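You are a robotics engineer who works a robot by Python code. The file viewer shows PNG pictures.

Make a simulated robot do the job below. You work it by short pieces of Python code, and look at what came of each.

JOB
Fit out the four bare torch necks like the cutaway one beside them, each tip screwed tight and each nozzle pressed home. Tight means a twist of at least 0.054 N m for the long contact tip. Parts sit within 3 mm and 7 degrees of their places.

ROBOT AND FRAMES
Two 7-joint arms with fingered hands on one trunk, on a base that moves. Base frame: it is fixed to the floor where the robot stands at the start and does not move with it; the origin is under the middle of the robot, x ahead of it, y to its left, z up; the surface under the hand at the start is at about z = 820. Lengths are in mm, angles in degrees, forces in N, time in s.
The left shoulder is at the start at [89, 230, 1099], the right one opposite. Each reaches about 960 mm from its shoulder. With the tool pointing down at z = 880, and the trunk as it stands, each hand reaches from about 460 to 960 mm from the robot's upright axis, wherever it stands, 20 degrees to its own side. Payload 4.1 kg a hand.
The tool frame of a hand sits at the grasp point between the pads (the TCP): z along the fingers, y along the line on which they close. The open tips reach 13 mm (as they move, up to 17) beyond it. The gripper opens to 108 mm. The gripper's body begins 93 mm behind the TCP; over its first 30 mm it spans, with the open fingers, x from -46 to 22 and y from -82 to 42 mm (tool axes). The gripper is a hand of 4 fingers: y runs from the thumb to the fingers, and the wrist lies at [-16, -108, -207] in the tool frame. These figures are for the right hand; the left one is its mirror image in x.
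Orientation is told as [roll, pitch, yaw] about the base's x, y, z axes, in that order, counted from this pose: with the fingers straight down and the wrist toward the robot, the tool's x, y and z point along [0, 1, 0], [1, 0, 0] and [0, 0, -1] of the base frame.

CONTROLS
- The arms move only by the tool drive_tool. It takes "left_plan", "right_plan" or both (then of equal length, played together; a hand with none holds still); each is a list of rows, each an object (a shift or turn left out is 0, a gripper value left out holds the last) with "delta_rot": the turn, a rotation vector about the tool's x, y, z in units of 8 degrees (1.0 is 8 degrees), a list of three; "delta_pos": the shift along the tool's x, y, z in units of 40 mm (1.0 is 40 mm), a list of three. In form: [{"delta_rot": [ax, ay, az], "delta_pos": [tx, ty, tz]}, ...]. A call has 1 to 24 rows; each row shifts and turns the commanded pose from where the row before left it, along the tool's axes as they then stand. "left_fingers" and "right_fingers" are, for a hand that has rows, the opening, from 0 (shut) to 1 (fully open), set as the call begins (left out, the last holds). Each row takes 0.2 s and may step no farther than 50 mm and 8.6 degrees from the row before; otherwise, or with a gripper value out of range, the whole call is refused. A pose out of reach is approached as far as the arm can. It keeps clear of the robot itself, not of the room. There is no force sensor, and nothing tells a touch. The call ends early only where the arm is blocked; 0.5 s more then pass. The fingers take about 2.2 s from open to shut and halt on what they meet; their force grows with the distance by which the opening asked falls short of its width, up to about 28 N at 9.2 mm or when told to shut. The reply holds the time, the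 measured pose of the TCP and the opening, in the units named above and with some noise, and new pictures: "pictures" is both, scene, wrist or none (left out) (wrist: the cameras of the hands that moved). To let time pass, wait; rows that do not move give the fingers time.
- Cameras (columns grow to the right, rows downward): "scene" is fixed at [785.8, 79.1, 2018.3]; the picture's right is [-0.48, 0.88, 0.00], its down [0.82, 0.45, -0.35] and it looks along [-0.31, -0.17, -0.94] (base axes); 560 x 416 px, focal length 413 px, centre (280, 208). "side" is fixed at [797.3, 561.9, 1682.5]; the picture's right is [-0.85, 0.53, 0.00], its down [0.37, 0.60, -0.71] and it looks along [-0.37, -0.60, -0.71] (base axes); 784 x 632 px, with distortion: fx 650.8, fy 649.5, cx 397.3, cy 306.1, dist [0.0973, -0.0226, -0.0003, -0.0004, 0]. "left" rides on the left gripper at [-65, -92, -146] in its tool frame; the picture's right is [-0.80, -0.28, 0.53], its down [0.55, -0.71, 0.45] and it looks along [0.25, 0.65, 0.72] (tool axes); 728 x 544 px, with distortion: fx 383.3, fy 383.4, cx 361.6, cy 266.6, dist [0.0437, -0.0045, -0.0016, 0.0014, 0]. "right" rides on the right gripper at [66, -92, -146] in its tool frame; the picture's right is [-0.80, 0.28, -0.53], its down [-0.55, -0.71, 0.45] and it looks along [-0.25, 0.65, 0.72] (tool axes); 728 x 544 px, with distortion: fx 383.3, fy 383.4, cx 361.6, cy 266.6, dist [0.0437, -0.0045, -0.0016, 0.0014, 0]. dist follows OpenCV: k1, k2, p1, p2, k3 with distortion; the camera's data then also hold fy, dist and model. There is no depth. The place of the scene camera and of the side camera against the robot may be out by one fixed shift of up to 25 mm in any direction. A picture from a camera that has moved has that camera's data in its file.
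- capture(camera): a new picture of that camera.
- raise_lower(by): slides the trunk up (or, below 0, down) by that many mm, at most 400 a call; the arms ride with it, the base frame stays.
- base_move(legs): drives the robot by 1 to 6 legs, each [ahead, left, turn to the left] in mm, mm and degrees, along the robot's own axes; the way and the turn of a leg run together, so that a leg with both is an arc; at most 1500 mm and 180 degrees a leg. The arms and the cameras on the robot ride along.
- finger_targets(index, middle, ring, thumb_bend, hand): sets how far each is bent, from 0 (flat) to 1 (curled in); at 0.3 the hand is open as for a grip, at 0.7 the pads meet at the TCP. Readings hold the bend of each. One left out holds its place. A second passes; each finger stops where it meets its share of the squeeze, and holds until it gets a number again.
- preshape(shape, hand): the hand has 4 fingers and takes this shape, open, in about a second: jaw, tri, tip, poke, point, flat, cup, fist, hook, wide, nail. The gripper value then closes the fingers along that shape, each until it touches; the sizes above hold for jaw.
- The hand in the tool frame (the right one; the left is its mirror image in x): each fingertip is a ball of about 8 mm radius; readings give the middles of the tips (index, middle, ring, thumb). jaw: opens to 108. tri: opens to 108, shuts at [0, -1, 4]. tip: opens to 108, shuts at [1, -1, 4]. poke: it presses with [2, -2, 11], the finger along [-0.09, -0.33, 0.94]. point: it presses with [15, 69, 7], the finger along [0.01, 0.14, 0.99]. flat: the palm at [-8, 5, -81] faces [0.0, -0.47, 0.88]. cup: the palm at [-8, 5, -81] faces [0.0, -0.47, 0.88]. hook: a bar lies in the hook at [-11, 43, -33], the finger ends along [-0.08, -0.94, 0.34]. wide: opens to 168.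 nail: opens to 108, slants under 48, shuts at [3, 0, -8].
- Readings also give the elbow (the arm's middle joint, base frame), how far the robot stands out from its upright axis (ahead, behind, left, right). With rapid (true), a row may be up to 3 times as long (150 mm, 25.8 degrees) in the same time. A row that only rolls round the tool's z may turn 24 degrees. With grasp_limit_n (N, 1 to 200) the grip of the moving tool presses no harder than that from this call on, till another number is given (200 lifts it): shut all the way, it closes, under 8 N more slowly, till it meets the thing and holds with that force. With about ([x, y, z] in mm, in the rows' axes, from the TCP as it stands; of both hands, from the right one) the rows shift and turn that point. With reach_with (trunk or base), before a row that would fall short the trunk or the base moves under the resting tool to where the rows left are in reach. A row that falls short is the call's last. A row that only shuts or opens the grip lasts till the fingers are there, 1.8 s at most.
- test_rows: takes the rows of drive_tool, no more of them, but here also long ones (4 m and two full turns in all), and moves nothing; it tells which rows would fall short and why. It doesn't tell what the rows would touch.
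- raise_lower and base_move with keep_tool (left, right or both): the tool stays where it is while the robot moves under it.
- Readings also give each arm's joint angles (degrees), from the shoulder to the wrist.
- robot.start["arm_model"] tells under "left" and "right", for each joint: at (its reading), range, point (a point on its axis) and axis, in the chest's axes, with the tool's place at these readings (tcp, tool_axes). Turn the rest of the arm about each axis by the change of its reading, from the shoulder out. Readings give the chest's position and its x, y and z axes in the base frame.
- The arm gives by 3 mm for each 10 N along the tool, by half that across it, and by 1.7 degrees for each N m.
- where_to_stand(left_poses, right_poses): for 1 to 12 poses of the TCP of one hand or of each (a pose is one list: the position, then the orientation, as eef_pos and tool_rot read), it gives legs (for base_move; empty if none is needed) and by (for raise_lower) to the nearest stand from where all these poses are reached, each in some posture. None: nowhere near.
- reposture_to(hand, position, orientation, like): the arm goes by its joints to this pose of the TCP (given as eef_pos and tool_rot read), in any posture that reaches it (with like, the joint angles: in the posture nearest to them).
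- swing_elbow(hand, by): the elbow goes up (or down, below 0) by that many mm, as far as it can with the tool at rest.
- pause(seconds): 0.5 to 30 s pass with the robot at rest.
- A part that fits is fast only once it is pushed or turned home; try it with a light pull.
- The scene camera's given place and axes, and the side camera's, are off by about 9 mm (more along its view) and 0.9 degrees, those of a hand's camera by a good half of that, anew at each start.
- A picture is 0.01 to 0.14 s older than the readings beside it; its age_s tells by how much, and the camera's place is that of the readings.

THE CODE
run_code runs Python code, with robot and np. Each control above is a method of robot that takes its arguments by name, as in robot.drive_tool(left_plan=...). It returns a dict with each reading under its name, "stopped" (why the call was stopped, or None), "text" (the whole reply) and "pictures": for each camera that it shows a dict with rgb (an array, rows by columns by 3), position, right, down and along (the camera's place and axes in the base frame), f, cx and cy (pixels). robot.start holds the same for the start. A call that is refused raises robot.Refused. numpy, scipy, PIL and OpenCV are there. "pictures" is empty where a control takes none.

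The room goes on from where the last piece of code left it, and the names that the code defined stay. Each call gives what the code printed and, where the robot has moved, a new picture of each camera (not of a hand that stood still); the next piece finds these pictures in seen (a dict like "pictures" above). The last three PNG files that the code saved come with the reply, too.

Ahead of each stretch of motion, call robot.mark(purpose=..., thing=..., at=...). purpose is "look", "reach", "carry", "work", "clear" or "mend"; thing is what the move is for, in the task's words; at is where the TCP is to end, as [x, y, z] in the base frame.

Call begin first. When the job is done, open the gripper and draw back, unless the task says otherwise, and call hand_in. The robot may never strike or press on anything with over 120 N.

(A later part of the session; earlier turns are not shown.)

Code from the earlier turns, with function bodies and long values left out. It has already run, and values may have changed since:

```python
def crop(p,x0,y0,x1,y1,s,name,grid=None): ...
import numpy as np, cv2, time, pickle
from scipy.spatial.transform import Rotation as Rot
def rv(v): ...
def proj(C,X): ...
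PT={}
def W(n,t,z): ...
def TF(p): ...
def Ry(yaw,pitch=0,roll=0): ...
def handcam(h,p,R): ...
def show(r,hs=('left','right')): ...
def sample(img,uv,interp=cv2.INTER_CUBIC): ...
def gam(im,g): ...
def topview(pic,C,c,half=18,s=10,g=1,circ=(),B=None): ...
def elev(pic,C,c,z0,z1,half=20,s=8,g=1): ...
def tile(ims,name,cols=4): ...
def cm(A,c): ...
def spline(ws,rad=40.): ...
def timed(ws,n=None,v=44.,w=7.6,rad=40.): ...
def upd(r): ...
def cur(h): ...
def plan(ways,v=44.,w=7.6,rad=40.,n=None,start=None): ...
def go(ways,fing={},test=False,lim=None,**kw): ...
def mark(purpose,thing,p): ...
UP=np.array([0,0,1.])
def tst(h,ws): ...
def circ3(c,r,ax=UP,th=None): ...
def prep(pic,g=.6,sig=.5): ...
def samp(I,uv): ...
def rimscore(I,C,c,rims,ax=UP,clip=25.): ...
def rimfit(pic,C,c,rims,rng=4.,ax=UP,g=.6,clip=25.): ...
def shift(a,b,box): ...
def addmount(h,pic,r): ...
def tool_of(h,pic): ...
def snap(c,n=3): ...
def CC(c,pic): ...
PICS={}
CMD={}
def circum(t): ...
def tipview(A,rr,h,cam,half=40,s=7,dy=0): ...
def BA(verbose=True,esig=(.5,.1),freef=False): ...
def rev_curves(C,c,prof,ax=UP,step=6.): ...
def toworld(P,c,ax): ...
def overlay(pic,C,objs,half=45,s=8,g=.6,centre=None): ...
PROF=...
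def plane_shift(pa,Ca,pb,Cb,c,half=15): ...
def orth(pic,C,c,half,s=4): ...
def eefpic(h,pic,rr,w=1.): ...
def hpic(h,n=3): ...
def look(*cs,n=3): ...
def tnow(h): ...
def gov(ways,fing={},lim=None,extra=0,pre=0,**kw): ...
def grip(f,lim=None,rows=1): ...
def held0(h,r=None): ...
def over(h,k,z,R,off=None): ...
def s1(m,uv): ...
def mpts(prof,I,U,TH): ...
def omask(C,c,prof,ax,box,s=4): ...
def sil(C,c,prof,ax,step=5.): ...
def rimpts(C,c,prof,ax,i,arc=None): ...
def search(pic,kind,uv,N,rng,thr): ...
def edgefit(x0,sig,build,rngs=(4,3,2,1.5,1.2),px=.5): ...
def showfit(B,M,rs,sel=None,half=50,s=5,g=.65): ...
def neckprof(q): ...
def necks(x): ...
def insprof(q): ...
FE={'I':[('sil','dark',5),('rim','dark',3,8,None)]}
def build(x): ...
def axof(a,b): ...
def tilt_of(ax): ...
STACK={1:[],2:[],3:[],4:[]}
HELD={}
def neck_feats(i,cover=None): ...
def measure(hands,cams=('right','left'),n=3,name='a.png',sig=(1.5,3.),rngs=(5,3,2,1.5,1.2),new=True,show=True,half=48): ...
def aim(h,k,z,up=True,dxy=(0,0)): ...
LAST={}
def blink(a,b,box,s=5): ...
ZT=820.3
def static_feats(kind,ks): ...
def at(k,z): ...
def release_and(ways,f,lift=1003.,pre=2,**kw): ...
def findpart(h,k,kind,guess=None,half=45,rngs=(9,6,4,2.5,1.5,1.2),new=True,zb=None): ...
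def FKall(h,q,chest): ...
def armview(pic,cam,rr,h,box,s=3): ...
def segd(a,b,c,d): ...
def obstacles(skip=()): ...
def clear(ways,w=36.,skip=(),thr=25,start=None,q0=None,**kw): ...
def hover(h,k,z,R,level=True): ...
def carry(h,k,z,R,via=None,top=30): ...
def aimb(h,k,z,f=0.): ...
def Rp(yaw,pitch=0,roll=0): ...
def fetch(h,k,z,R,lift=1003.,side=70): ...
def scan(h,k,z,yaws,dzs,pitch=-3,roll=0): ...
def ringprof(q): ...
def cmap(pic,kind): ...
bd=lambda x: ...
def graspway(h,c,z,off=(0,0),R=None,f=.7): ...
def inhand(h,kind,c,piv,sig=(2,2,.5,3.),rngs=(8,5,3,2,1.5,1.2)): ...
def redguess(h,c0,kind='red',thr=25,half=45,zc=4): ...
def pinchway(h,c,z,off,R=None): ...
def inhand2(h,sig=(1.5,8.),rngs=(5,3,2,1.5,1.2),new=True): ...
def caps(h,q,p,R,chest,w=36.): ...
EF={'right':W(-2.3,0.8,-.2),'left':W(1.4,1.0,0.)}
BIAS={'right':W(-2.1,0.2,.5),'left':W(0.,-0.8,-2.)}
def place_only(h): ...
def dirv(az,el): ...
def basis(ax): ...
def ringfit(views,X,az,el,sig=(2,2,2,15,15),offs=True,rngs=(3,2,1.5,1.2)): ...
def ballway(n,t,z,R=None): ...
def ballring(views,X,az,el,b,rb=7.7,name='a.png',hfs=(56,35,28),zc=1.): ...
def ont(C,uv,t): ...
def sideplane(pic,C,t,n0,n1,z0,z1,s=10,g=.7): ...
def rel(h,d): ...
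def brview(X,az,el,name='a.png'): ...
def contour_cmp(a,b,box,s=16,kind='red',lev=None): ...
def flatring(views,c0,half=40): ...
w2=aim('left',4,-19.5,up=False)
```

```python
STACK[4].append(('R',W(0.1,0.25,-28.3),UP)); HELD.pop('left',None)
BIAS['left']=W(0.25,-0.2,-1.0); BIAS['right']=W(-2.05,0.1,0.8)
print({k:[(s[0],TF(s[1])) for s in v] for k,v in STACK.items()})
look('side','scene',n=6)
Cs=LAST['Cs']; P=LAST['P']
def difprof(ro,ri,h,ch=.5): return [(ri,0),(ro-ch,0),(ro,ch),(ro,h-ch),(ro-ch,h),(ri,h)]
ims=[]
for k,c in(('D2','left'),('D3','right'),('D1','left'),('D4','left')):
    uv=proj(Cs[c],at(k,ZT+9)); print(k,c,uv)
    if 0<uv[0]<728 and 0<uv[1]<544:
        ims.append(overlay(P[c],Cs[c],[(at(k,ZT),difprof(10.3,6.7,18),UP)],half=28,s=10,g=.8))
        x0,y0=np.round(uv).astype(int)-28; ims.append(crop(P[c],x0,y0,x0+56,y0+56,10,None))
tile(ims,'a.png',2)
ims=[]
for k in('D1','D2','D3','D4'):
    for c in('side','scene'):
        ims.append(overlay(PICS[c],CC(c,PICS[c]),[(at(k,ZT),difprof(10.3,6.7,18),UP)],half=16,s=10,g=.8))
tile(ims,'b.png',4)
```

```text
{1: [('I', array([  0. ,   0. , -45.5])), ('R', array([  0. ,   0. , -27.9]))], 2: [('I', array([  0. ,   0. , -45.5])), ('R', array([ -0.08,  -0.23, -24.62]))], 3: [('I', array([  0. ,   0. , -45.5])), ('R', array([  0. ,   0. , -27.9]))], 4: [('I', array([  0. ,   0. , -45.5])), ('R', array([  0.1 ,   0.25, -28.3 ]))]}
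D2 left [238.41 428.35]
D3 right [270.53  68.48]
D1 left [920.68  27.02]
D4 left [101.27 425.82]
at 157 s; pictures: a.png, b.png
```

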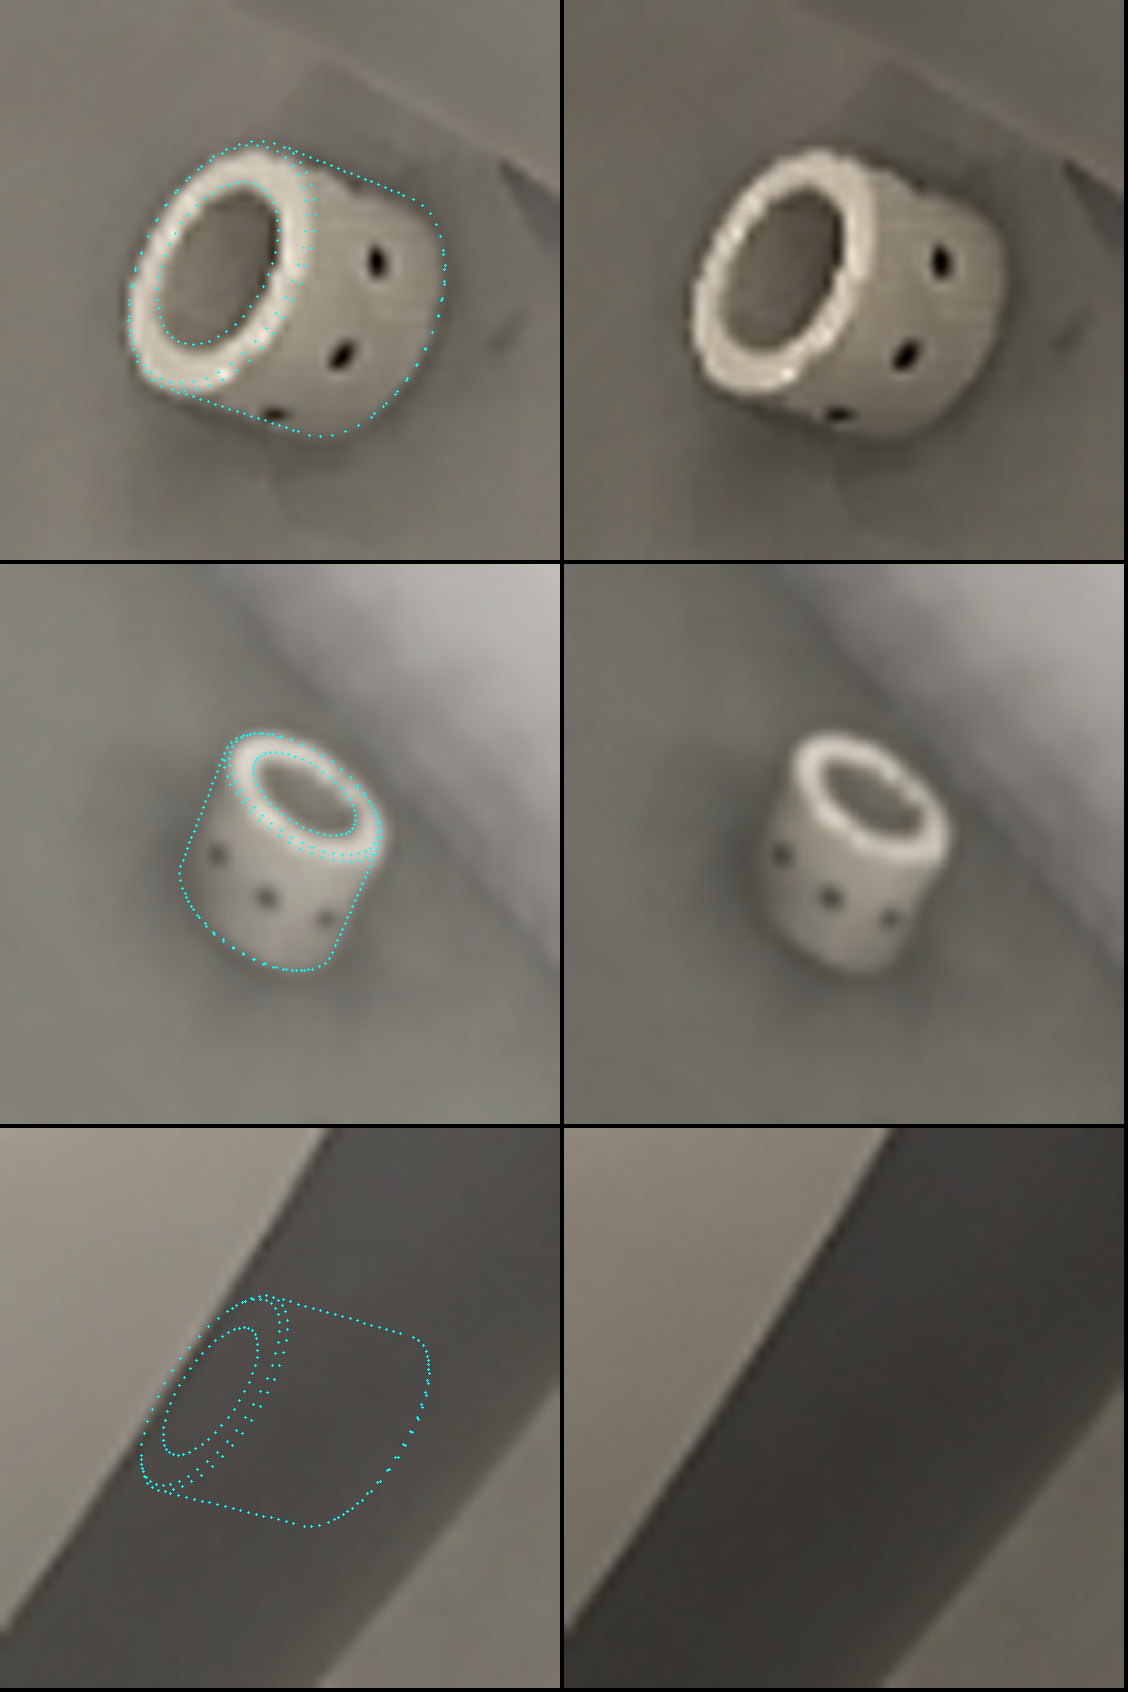

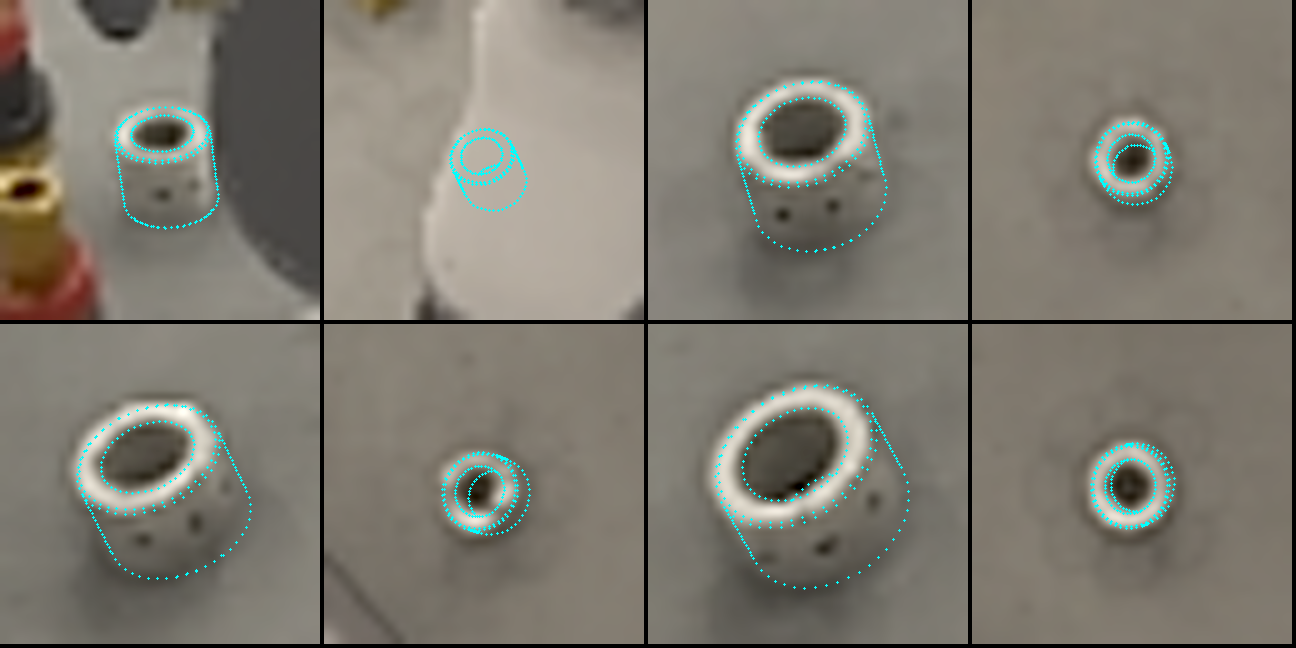

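```python
PROF['D']=difprof(10.2,6.6,18.)
FE['D']=[('sil','light',4),('rim','dark',8,5,None),('rim','light',8,3,None)]
up_l=(CMD['left'][0]+UP*54,Ry(-15))
RLd=Ry(10); RRd=Ry(28)
EF['left']=W(0.8,0,0); print(TF(EF['right']))
hl=pinchway('left',at('D2',ZT),862.,(0,-1),RLd); hr=pinchway('right',at('D1',ZT),862.,(0,-1),RRd)
wl=[(W(640,50,1000),Ry(0)),(hl[0]+UP*45,RLd),hl]
wr=[(W(545,-330,1008),Ry(22)),(W(522,-415,985),RRd),(hr[0]+UP*40,RRd),hr]
q=clear({'left':[up_l]},v=30,w=32)
st=dict(CMD); st['left']=up_l
clear({'left':wl,'right':wr},start=st,q0=q,w=70)
pl=plan({'left':[up_l]+wl,'right':wr},start=CMD); print(robot.test_rows(**pl)['text'])
```

```text
[-2.3  0.8 -0.2]
2 rows; end q {'left': [75.0, 74.0, -68.0, 119.0, -114.0, 63.0, -126.0]} near: {('left', 'idx32', 'N4'): (17, 0), ('left', 'thumb32', 'N4'): (16, 0)}
9 rows; end q {'left': [63.0, 68.0, -73.0, 89.0, -125.0, 52.0, -121.0], 'right': [39.0, 66.0, -66.0, 136.0, 28.0, -61.0, 60.0]} near: {}
every row is in reach
left fingertips at the last pose, as now bent (base frame): [[712.0, -102.0, 869.0], [685.0, -89.0, 913.0], [683.0, -71.0, 922.0], [664.0, -96.0, 871.0]]
right fingertips at the last pose, as now bent (base frame): [[396.0, -548.0, 871.0], [370.0, -564.0, 913.0], [370.0, -582.0, 922.0], [349.0, -559.0, 871.0]]
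at 157 s; pictures: scene, side
```

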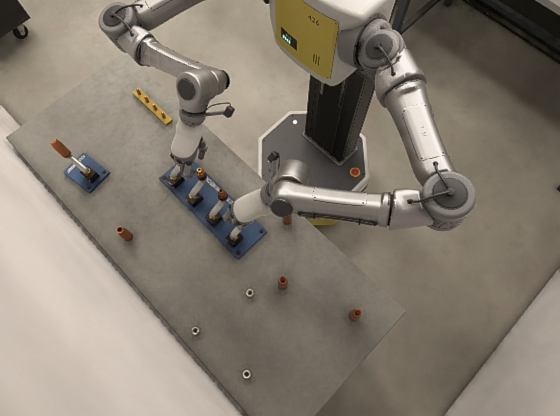

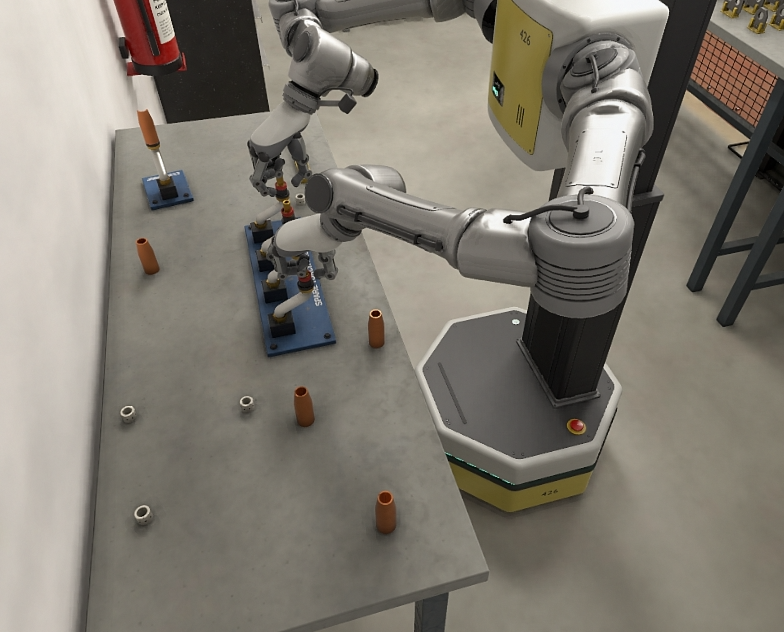

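```python
r=gov({'left':[up_l]},v=26)
mark('reach','diffusers',at('D2',836.3))
upd(robot.preshape(shape='tri',hand='left')); r=upd(robot.preshape(shape='tri',hand='right'))
r=gov({'left':wl,'right':wr},fing={'left':.33,'right':.33},v=40)
look('left','right',n=3)
def fitpart(h,c0,kind,zsd=.5,half=45,rngs=(8,5,3,2,1.5,1.2),prof=None,fe=None):
    pic=PICS[h]; C=CC(h,pic); prof=prof or PROF[kind]
    bd=lambda y:[(pic,C,c0+y,prof,UP,fe or FE[kind])]
    y,sd,M,rs=edgefit(np.zeros(3),[4,4,zsd],bd,rngs=rngs); p,R=tool_of(h,pic); c=c0+y
    print(h,kind,'at',TF(c),'moved',TF(y),'sd',sd,'inl',sum((np.abs(r)<.5).sum() for r in rs),'of',sum(len(r) for r in rs),'in tool',R.T@(c-p),'tool-cmd',TF(p-CMD[h][0]))
    return c,p,R,showfit(bd(y),M,rs,half=half,s=int(round(270/half)))
FP={h:fitpart(h,at(k,ZT),'D',zsd=.8) for h,k in(('left','D2'),('right','D1'))}
tile(FP['left'][3]+FP['right'][3],'a.png',2)
print(r['left_fingertips'],r['right_fingertips'])
```

```text
left at [ 559.63  -42.08 1004.35] [  0.17  -0.4  -15.18] err [ 1.65  0.4  -0.28] w 32.5 t 158.5
left at [688.38 101.37 865.64] [-0.13 -0.49  9.94] err [2.47 0.85 3.64] w 33.6 t 163.7
right at [ 512.2  -424.79  861.75] [ 0.19  0.09 27.83] err [-3.78  2.42 -0.45] w 35.9 t 163.7
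left D at [687.96 102.03 817.68] moved [ 2.23  1.68 -2.62] sd [0.21 0.12 0.37] inl 155 of 226 in tool [ 0.83 -0.71 47.95] tool-cmd [2.47 0.85 3.64]
right D at [ 514.31 -426.92  817.6 ] moved [ 1.51 -0.03 -2.7 ] sd [0.19 0.09 0.31] inl 195 of 235 in tool [-3.01  0.94 44.15] tool-cmd [-3.78  2.42 -0.45]
[[-9.7, 26.0, 4.8], [9.7, 25.0, 4.7], [27.2, -8.2, -59.7], [2.1, -26.6, 3.5]] [[8.9, 25.2, 3.6], [-9.8, 25.3, 4.1], [-27.7, -8.3, -60.4], [-2.1, -27.1, 2.4]]
at 164 s; pictures: scene, right, left, side, a.png
```

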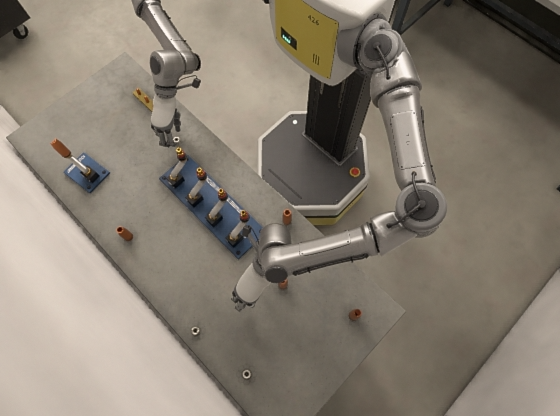

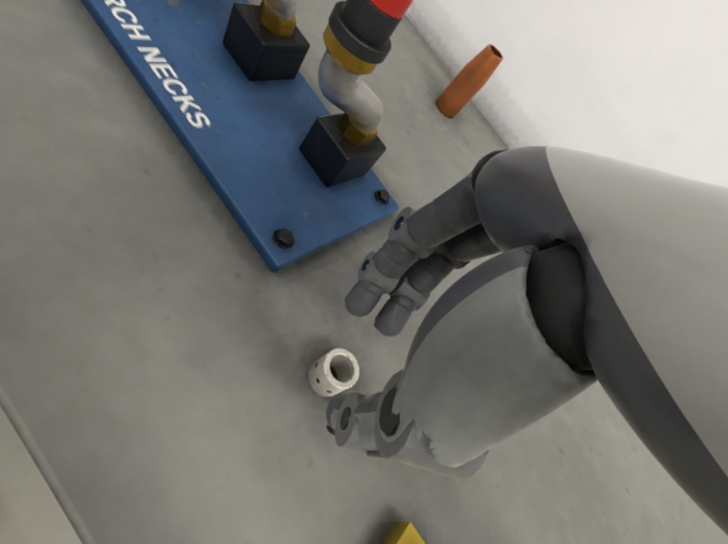

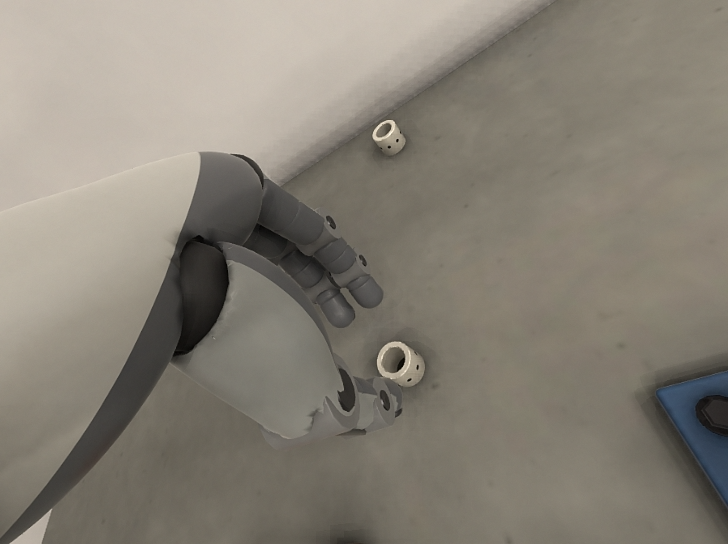

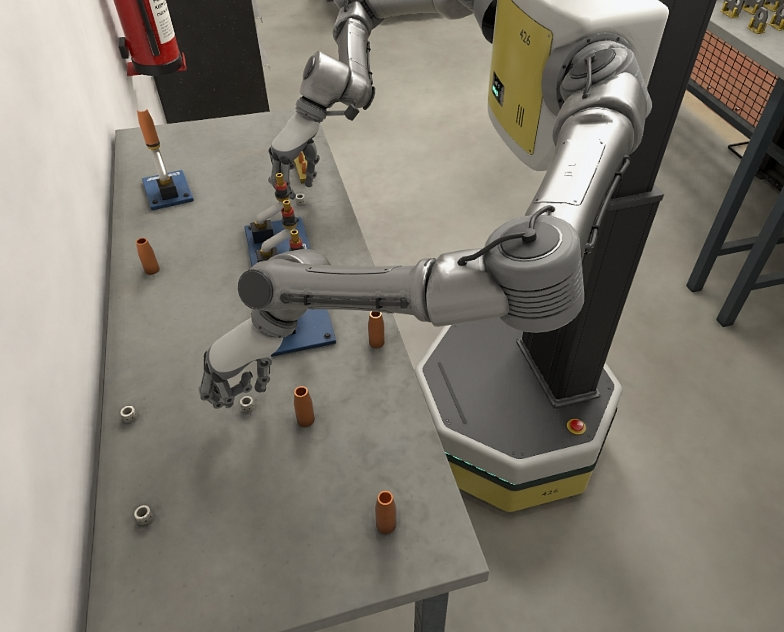

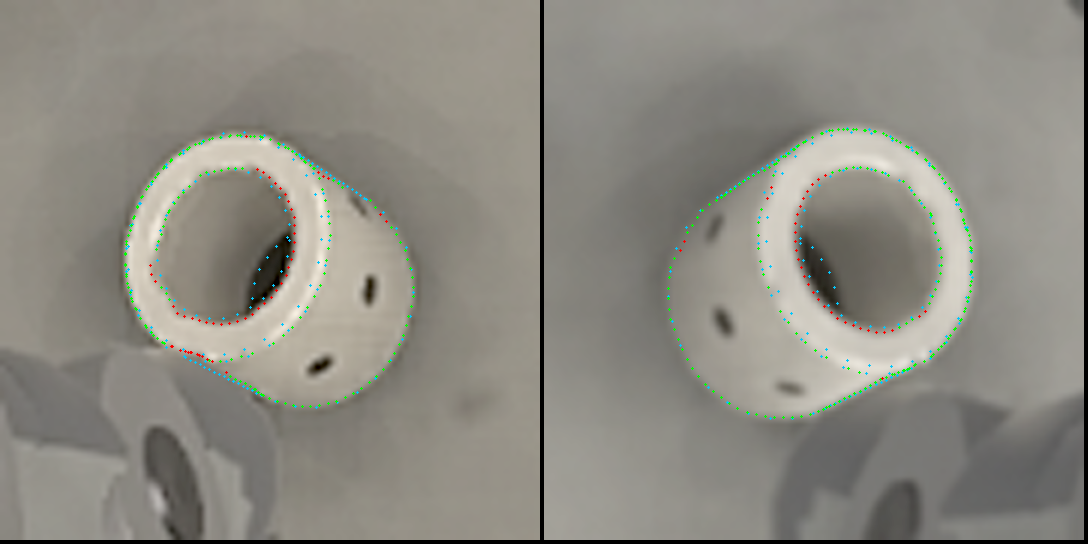

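```python
def difprof(ro,ri,h,ch=.5): return [(ri,0),(ro-ch,0),(ro,ch),(ro,h-ch),(ro-ch,h),(ri,h)]
cs={h:CC(h,PICS[h]) for h in('left','right')}
c0={'left':at('D2',ZT),'right':at('D1',ZT)}
def bd(y): return [(PICS[h],cs[h],c0[h]+y[3+3*j:6+3*j],difprof(10.1+y[0],6.8+y[1],17.8+y[2]),UP,FE['D']) for j,h in enumerate(('left','right'))]
y,sd,M,rs=edgefit(np.zeros(9),[.5,.5,1,3,3,.6,3,3,.6],bd,rngs=(5,3,2,1.5,1.2,1.2))
print(10.1+y[0],6.8+y[1],17.8+y[2],TF(y[3:6]),TF(y[6:9]),sd,'inl',sum((np.abs(r)<.5).sum() for r in rs),'of',sum(len(r) for r in rs))
PROF['D']=difprof(10.1+y[0],6.8+y[1],17.8+y[2])
FP={h:fitpart(h,c0[h],'D',zsd=.8) for h in('left','right')}
tile(FP['left'][3]+FP['right'][3],'a.png',2)
```

```text
9.985554362028466 6.834929109753416 17.710392900173538 [ 1.09  0.63 -0.  ] [-0.08  0.25 -0.  ] [0.03 0.04 0.12 0.26 0.14 0.48 0.26 0.13 0.47] inl 412 of 457
left D at [686.83 100.98 820.28] moved [ 1.1   0.63 -0.02] sd [0.2  0.11 0.36] inl 195 of 226 in tool [-0.02 -1.98 45.35] tool-cmd [2.47 0.85 3.64]
right D at [ 512.72 -426.63  820.31] moved [-0.08  0.25  0.01] sd [0.17 0.09 0.3 ] inl 215 of 229 in tool [-2.01 -0.34 41.44] tool-cmd [-3.78  2.42 -0.45]
at 164 s; pictures: a.png
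```

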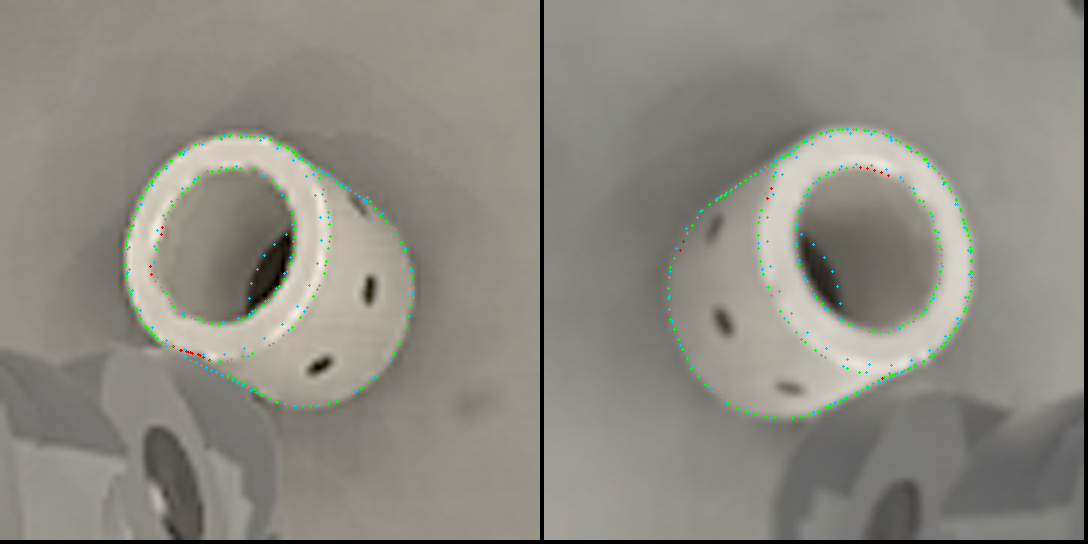

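```python
EF['left']=W(1.2,0,0); EF['right']=W(-2.6,1.2,0)
ways={h:[pinchway(h,FP[h][0],836.3,(0,-1))] for h in FP}
r=gov(ways,v=11)
look('left','right',n=3)
FP={h:fitpart(h,FP[h][0],'D',zsd=.8) for h in('left','right')}
tile(FP['left'][3]+FP['right'][3],'a.png',2)
print(r['left_fingertips'],r['right_fingertips'])
```

```text
left at [688.36 101.13 836.71] [-0.04 -0.42  9.93] err [ 1.74 -0.03  0.41] w 33.6 t 164.8
right at [ 514.67 -425.73  835.6 ] [ 0.21  0.17 27.81] err [-1.53  1.63 -0.7 ] w 35.9 t 164.8
left D at [684.59 100.54 820.52] moved [-2.23 -0.45  0.25] sd [0.18 0.1  0.28] inl 199 of 226 in tool [ 0.08 -3.93 16.16] tool-cmd [ 1.74 -0.03  0.41]
right D at [ 512.59 -426.73  821.22] moved [-0.13 -0.1   0.91] sd [0.16 0.08 0.24] inl 208 of 234 in tool [ 0.03 -2.26 14.39] tool-cmd [-1.53  1.63 -0.7 ]
[[-9.7, 26.0, 4.8], [9.7, 25.0, 4.7], [27.2, -8.2, -59.7], [2.1, -26.6, 3.5]] [[8.9, 25.2, 3.6], [-9.8, 25.3, 4.1], [-27.7, -8.3, -60.4], [-2.1, -27.1, 2.4]]
at 165 s; pictures: scene, right, left, side, a.png
```

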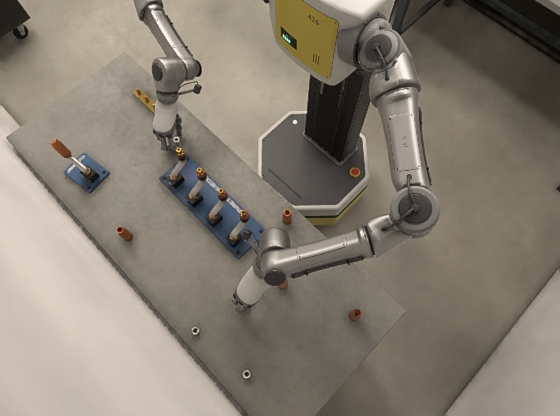

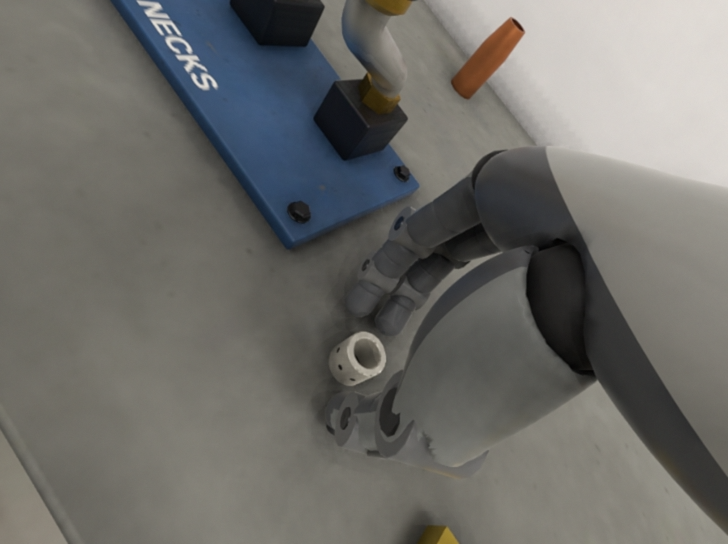

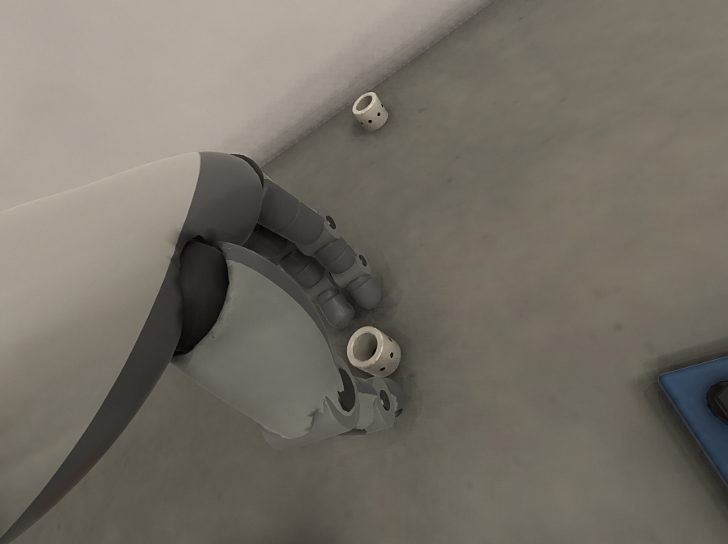

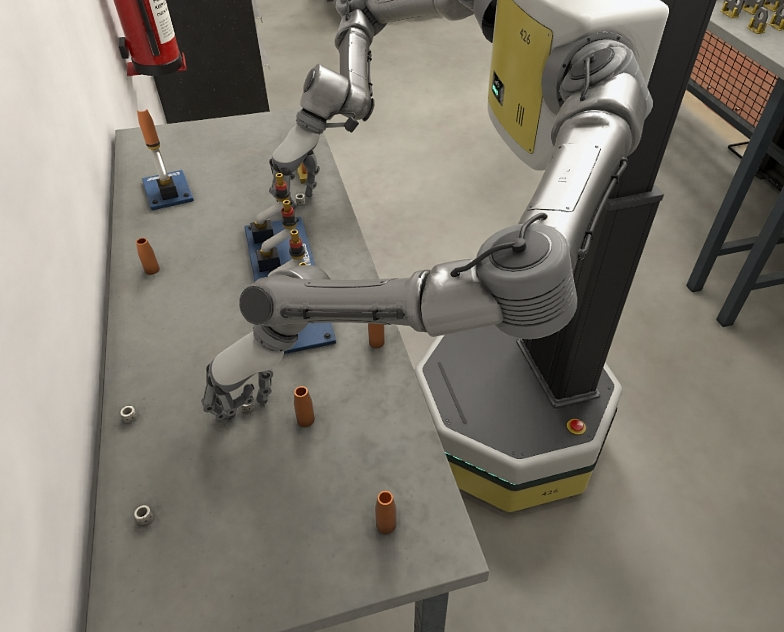

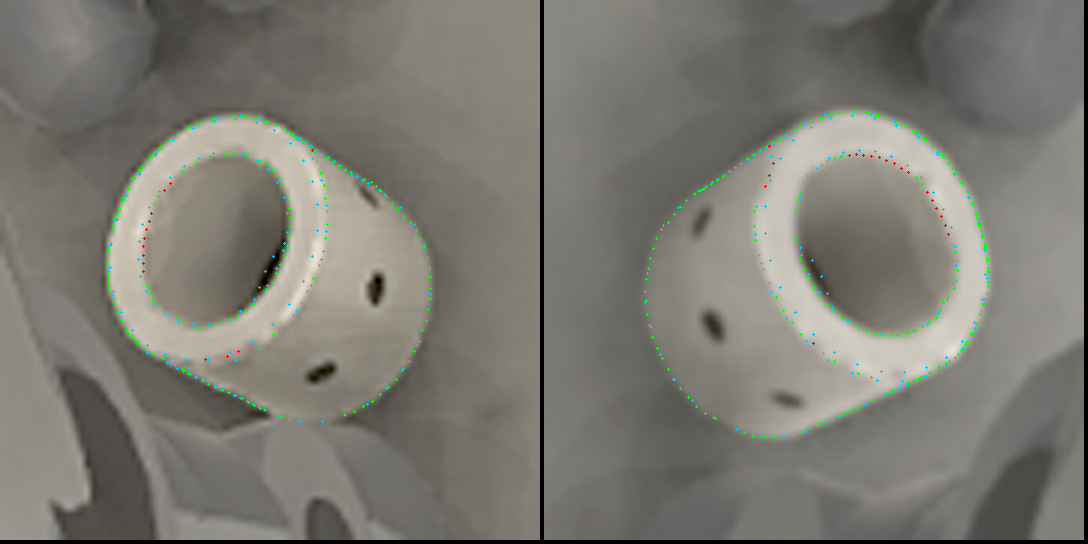

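```python
def centre_on(h,c,p,R,off):
    d=R.T@(c-p)-np.array(off,float); return (CMD[h][0]+R@d,CMD[h][1])
ways={h:[centre_on(h,*FP[h][:3],(0,-1,15.3))] for h in FP}
r=gov(ways,fing={'left':0,'right':0},lim=10,extra=6)
print(r['left_fingertips'],r['right_fingertips'])
mark('carry','diffusers',PT['N3']+UP*-5)
r=gov({h:[rel(h,(0,0,15))] for h in FP},v=8)
print(r['left_fingertips'],r['right_fingertips'])
def heldfit(h,kind,c,ax=None,sig=(1.5,1.5,1.,4.,4.),half=45,rngs=(6,4,3,2,1.5,1.2),piv=10.,new=True,fe=None):
    if new: look(h,n=3)
    pic=PICS[h]; C=CC(h,pic); p,R=tool_of(h,pic); c=np.array(c,float); ax=np.array([0,0,-1.]) if ax is None else ax
    def pose_(y):
        a=rv([y[3],y[4],0])@ax; return c+y[:3]+piv*(ax-a),a
    def bd(y):
        cc,a=pose_(y); return [(pic,C,p+R@cc,PROF[kind],R@a,fe or FE[kind])]
    y,sd,M,rs=edgefit(np.zeros(5),sig,bd,rngs=rngs); cc,a=pose_(y)
    print(h,kind,'in hand',cc,'axis (deg in x,y)',np.degrees(a[:2]),'sd',sd,'inl',sum((np.abs(r)<.5).sum() for r in rs),'of',sum(len(r) for r in rs))
    HELD[h]=dict(kind=kind,c=cc,ax=a,piv=piv)
    return showfit(bd(y),M,rs,half=half,s=int(round(270/half)))
tile(heldfit('left','D',(0,-1,15.3))+heldfit('right','D',(0,-1,15.3)),'a.png',2)
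```

```text
left at [687.2  101.29 835.4 ] [-0.08 -0.49  9.92] err [ 3.48  0.57 -0.01] w 8.3 t 166.7
right at [ 512.6  -425.31  835.98] [ 0.2   0.08 27.84] err [-2.48  2.61 -1.23] w 12.4 t 166.7
[[-10.1, 10.0, 4.8], [10.4, 11.6, 4.1], [27.0, -6.5, -65.5], [0.1, -17.8, 3.7]] [[9.8, 12.4, 4.3], [-9.8, 13.9, 3.6], [-27.2, -7.1, -66.0], [0.7, -14.5, 3.8]]
left at [686.69  98.78 851.15] [-0.08 -0.45  9.9 ] err [ 2.97 -1.94  0.73] w 6.3 t 167.6
right at [ 512.4  -426.15  849.32] [ 0.19  0.09 27.82] err [-2.68  1.77 -2.89] w 12.5 t 167.6
[[-11.2, 10.2, 5.2], [10.4, 11.6, 4.1], [27.7, -5.4, -71.1], [-0.4, -15.1, 4.4]] [[9.8, 12.4, 4.3], [-9.8, 13.9, 3.6], [-27.5, -4.8, -70.3], [0.7, -14.5, 3.8]]
left D in hand [ 0.78 -2.23 15.03] axis (deg in x,y) [-4.05  0.64] sd [0.18 0.33 0.47 0.6  0.33] inl 125 of 158
right D in hand [-0.63 -0.31 14.65] axis (deg in x,y) [-2.7  -1.64] sd [0.17 0.26 0.37 0.49 0.35] inl 130 of 156
at 168 s; pictures: scene, right, left, side, a.png
```

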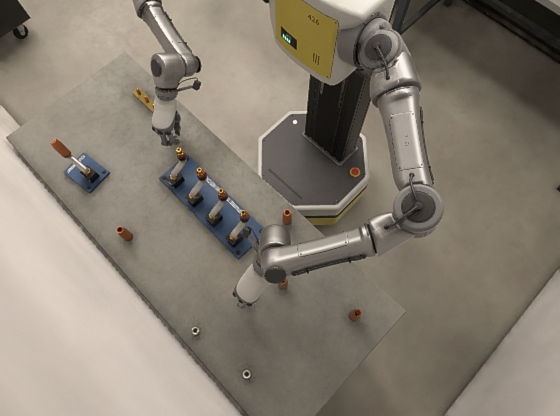

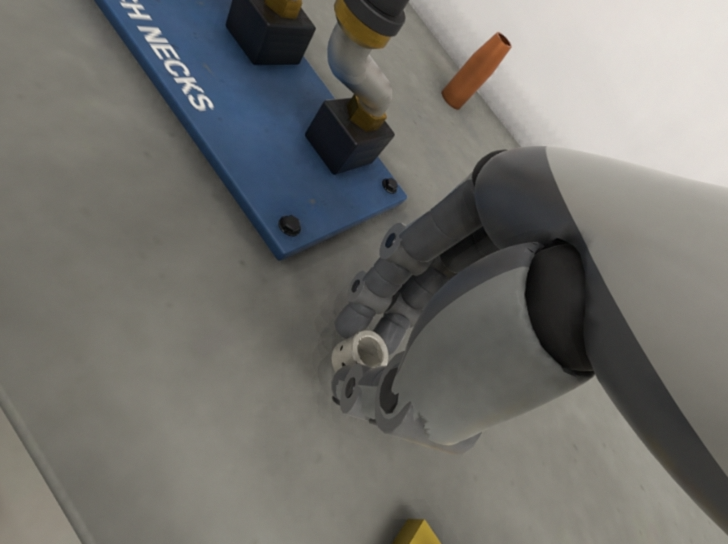

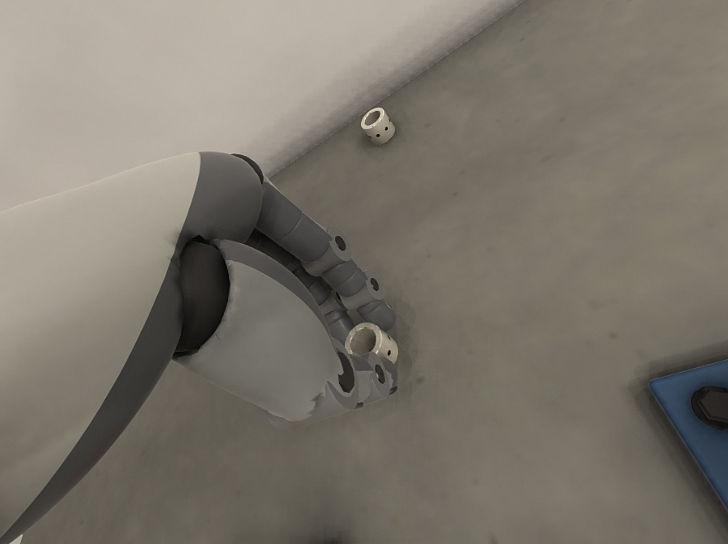

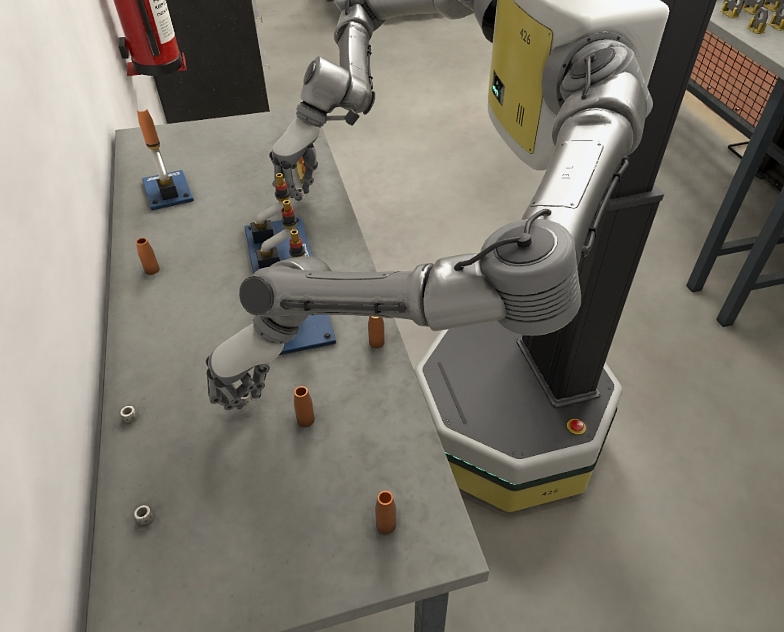

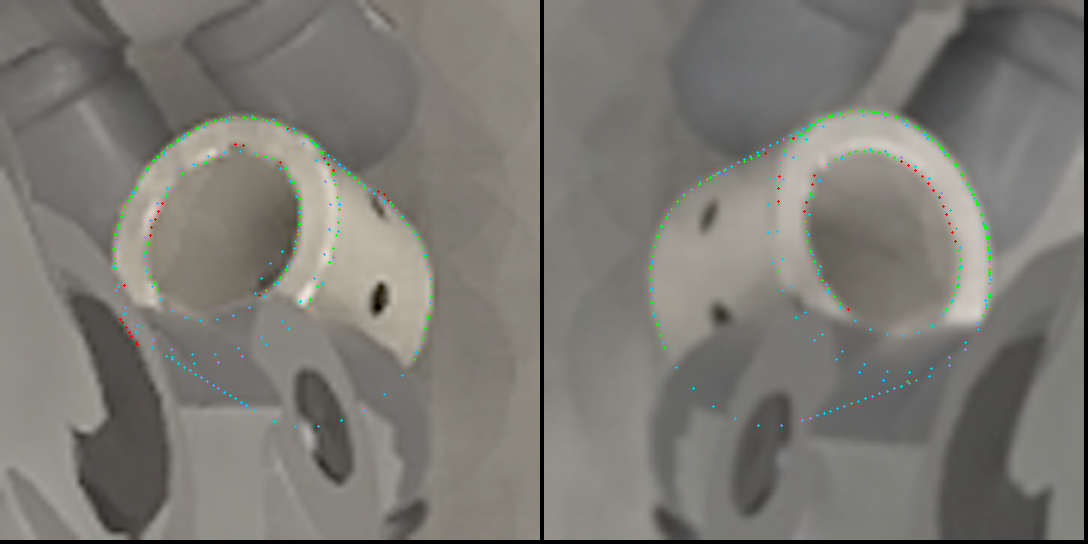

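```python
hl=hover('left',3,9,Ry(-20)); hr=hover('right',1,9,Ry(20))
Rm=lambda A,B,f=.5: A@Rot.from_rotvec(f*Rot.from_matrix(A.T@B).as_rotvec()).as_matrix()
wl=[rel('left',(0,-5,60)),(W(640,-10,1018),Rm(CMD['left'][1],hl[1])),(hl[0]+W(4,10,22),hl[1]),hl]
wr=[rel('right',(0,0,60)),(W(530,-395,1012),Rm(CMD['right'][1],hr[1])),(hr[0]+W(-2,-8,20),hr[1]),hr]
clear({'left':wl,'right':wr},v=34,w=20)
t=robot.test_rows(**plan({'left':wl,'right':wr},start=CMD,v=34))['text']; print(t[:200])
if t.startswith('every'):
    r=gov({'left':wl,'right':wr},v=34)
    print(r['left_fingertips'],r['right_fingertips'])
    measure(['left','right'])
```

```text
13 rows; end q {'left': [76.0, 63.0, -68.0, 117.0, -116.0, 63.0, -122.0], 'right': [66.0, 50.0, -66.0, 134.0, 46.0, -87.0, 74.0]} near: {('left', 'thumb2', 'N3'): (19, 12), ('left', 'idx2', 'N3'): (20, 12), ('left', 'mid2', 'N3'): (19, 12), ('right', 'thumb2', 'N1'): (17, 12), ('right', 'idx2', 'N1'): (17, 12), ('right', 'mid2', 'N1'): (18, 12)}
every row is in reach
left fingertips at the last pose, as now bent (base frame): [[498.0, -303.0, 990.0], [512.0, -287.0, 990.0], [511.0, -259.0, 1064.0], [484.0, -279.0, 990.0]]
right fingertips at 
left at [ 559.63 -134.34  995.27] [ -3.77  -1.   -20.1 ] err [ 1.51  1.18 -0.65] w 7.4 t 170.7
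right at [ 557.24 -315.15  994.76] [-2.62  1.89 19.88] err [-1.06 -1.2   1.11] w 12.6 t 170.7
[[-9.8, 10.0, 5.5], [10.4, 11.6, 4.1], [27.7, -5.4, -71.1], [-0.9, -15.6, 3.7]] [[9.0, 11.8, 4.0], [-9.4, 14.0, 3.7], [-26.4, -4.0, -70.9], [0.7, -14.5, 3.8]]
right cam fix [-0.05  0.19  0.05] [ 0.01 -0.14  0.09] sd [0.26 0.24 0.2 ] true-cmd [-0.69 -0.82  1.42]
left cam fix [ 0.02 -0.52 -1.04] [-0.14 -0.06 -0.08] sd [0.23 0.21 0.14] true-cmd [ 1.72  0.14 -1.62]
static pts 410 med 0.15
left D vs N3 [1.97 0.35 8.15] tilt [-1.14  0.44] moved in hand [0.14 0.34 0.21] [-1.14  0.94] sd [0.09 0.05 0.1  0.35 0.37] pts [(0, 52), (0, 48), (0, 28), (1, 70), (1, 45), (1, 29)]
right D vs N1 [ 1.78 -1.56  8.75] tilt [-1.92  2.08] moved in hand [-0.72  0.23  0.89] [-1.93  1.96] sd [0.06 0.08 0.08 0.37 0.36] pts [(0, 68), (0, 59), (0, 36), (1, 71), (1, 59), (1, 37)]
at 171 s; pictures: scene, right, left, side, a.png
```

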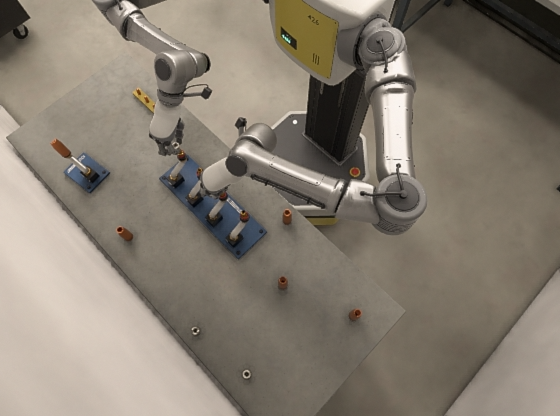

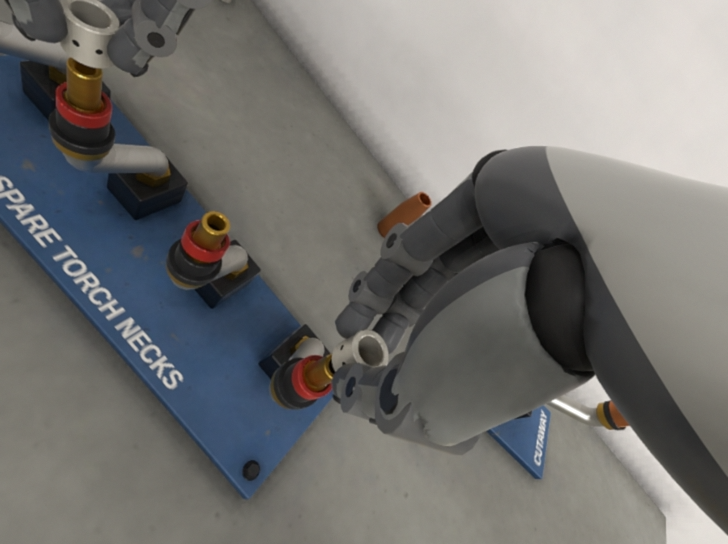

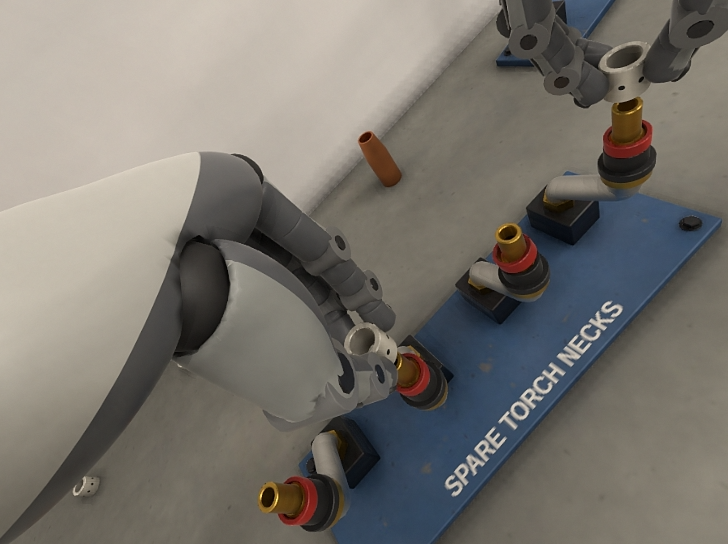

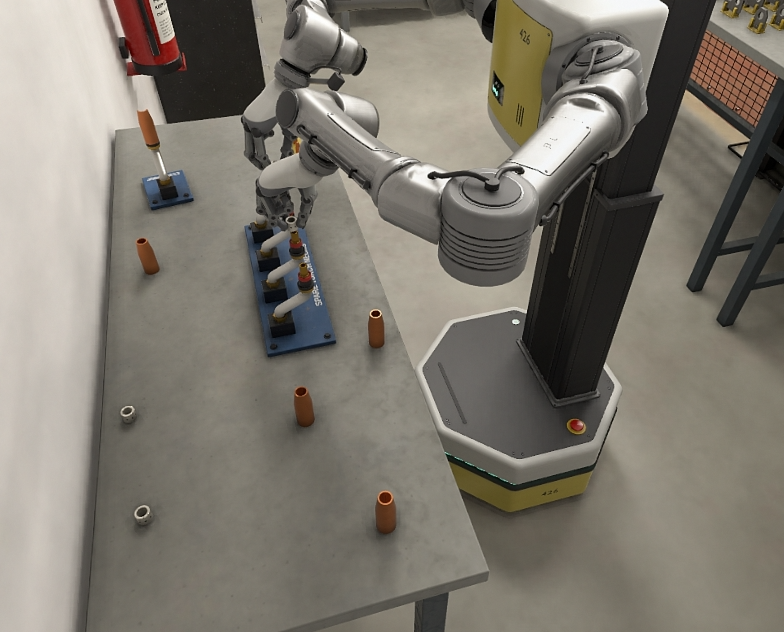

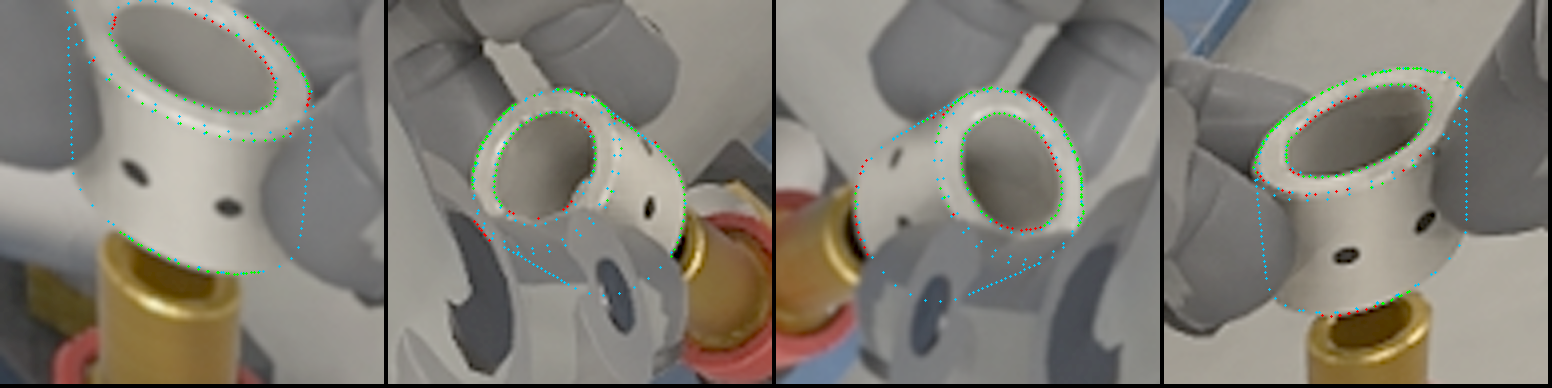

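```python
def aimc(h,k,z,f=1.,up=True):
    p,R=aim(h,k,z,up=up); e=LAST['TT'][h][0]-CMD[h][0]
    return (p+f*(e-BIAS[h]),R)
KK={'left':3,'right':1}
print([TF(aimc(h,KK[h],2)[0]-aimb(h,KK[h],2)[0]) for h in KK])
r=gov({h:[aimc(h,KK[h],6.5),aimc(h,KK[h],2.2)] for h in KK},v=2.2,w=1.5,rad=.5)
measure(['left','right'])
```

```text
[array([ 1.47,  0.34, -0.62]), array([ 1.36, -0.92,  0.62])]
left at [ 557.93 -135.82  989.25] [ -2.88  -0.88 -20.31] err [ 0.45  0.05 -0.09] w 6.9 t 172.4
right at [ 555.8  -312.66  988.38] [-1.32 -0.79 19.84] err [-1.56  1.12  0.56] w 13.1 t 172.4
right cam fix [-0.65 -1.07 -0.27] [-0.06 -0.08  0.07] sd [0.26 0.23 0.19] true-cmd [-1.97  0.04  0.49]
left cam fix [-0.26 -0.57 -1.13] [-0.02 -0.09  0.03] sd [0.22 0.22 0.15] true-cmd [ 0.41 -0.5  -1.06]
static pts 380 med 0.13
left D vs N3 [ 0.01 -0.2   2.19] tilt [0.57 0.13] moved in hand [ 0.13 -0.13 -0.07] [ 0.72 -0.09] sd [0.06 0.04 0.06 0.25 0.3 ] pts [(0, 81), (0, 59), (0, 35), (1, 71), (1, 42), (1, 34)]
right D vs N1 [ 0.39 -0.45  1.95] tilt [-1.39  0.47] moved in hand [-0.54  0.1  -0.  ] [-1.54  0.41] sd [0.06 0.07 0.07 0.31 0.35] pts [(0, 69), (0, 59), (0, 34), (1, 83), (1, 60), (1, 33)]
at 172 s; pictures: scene, right, left, side, a.png
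```

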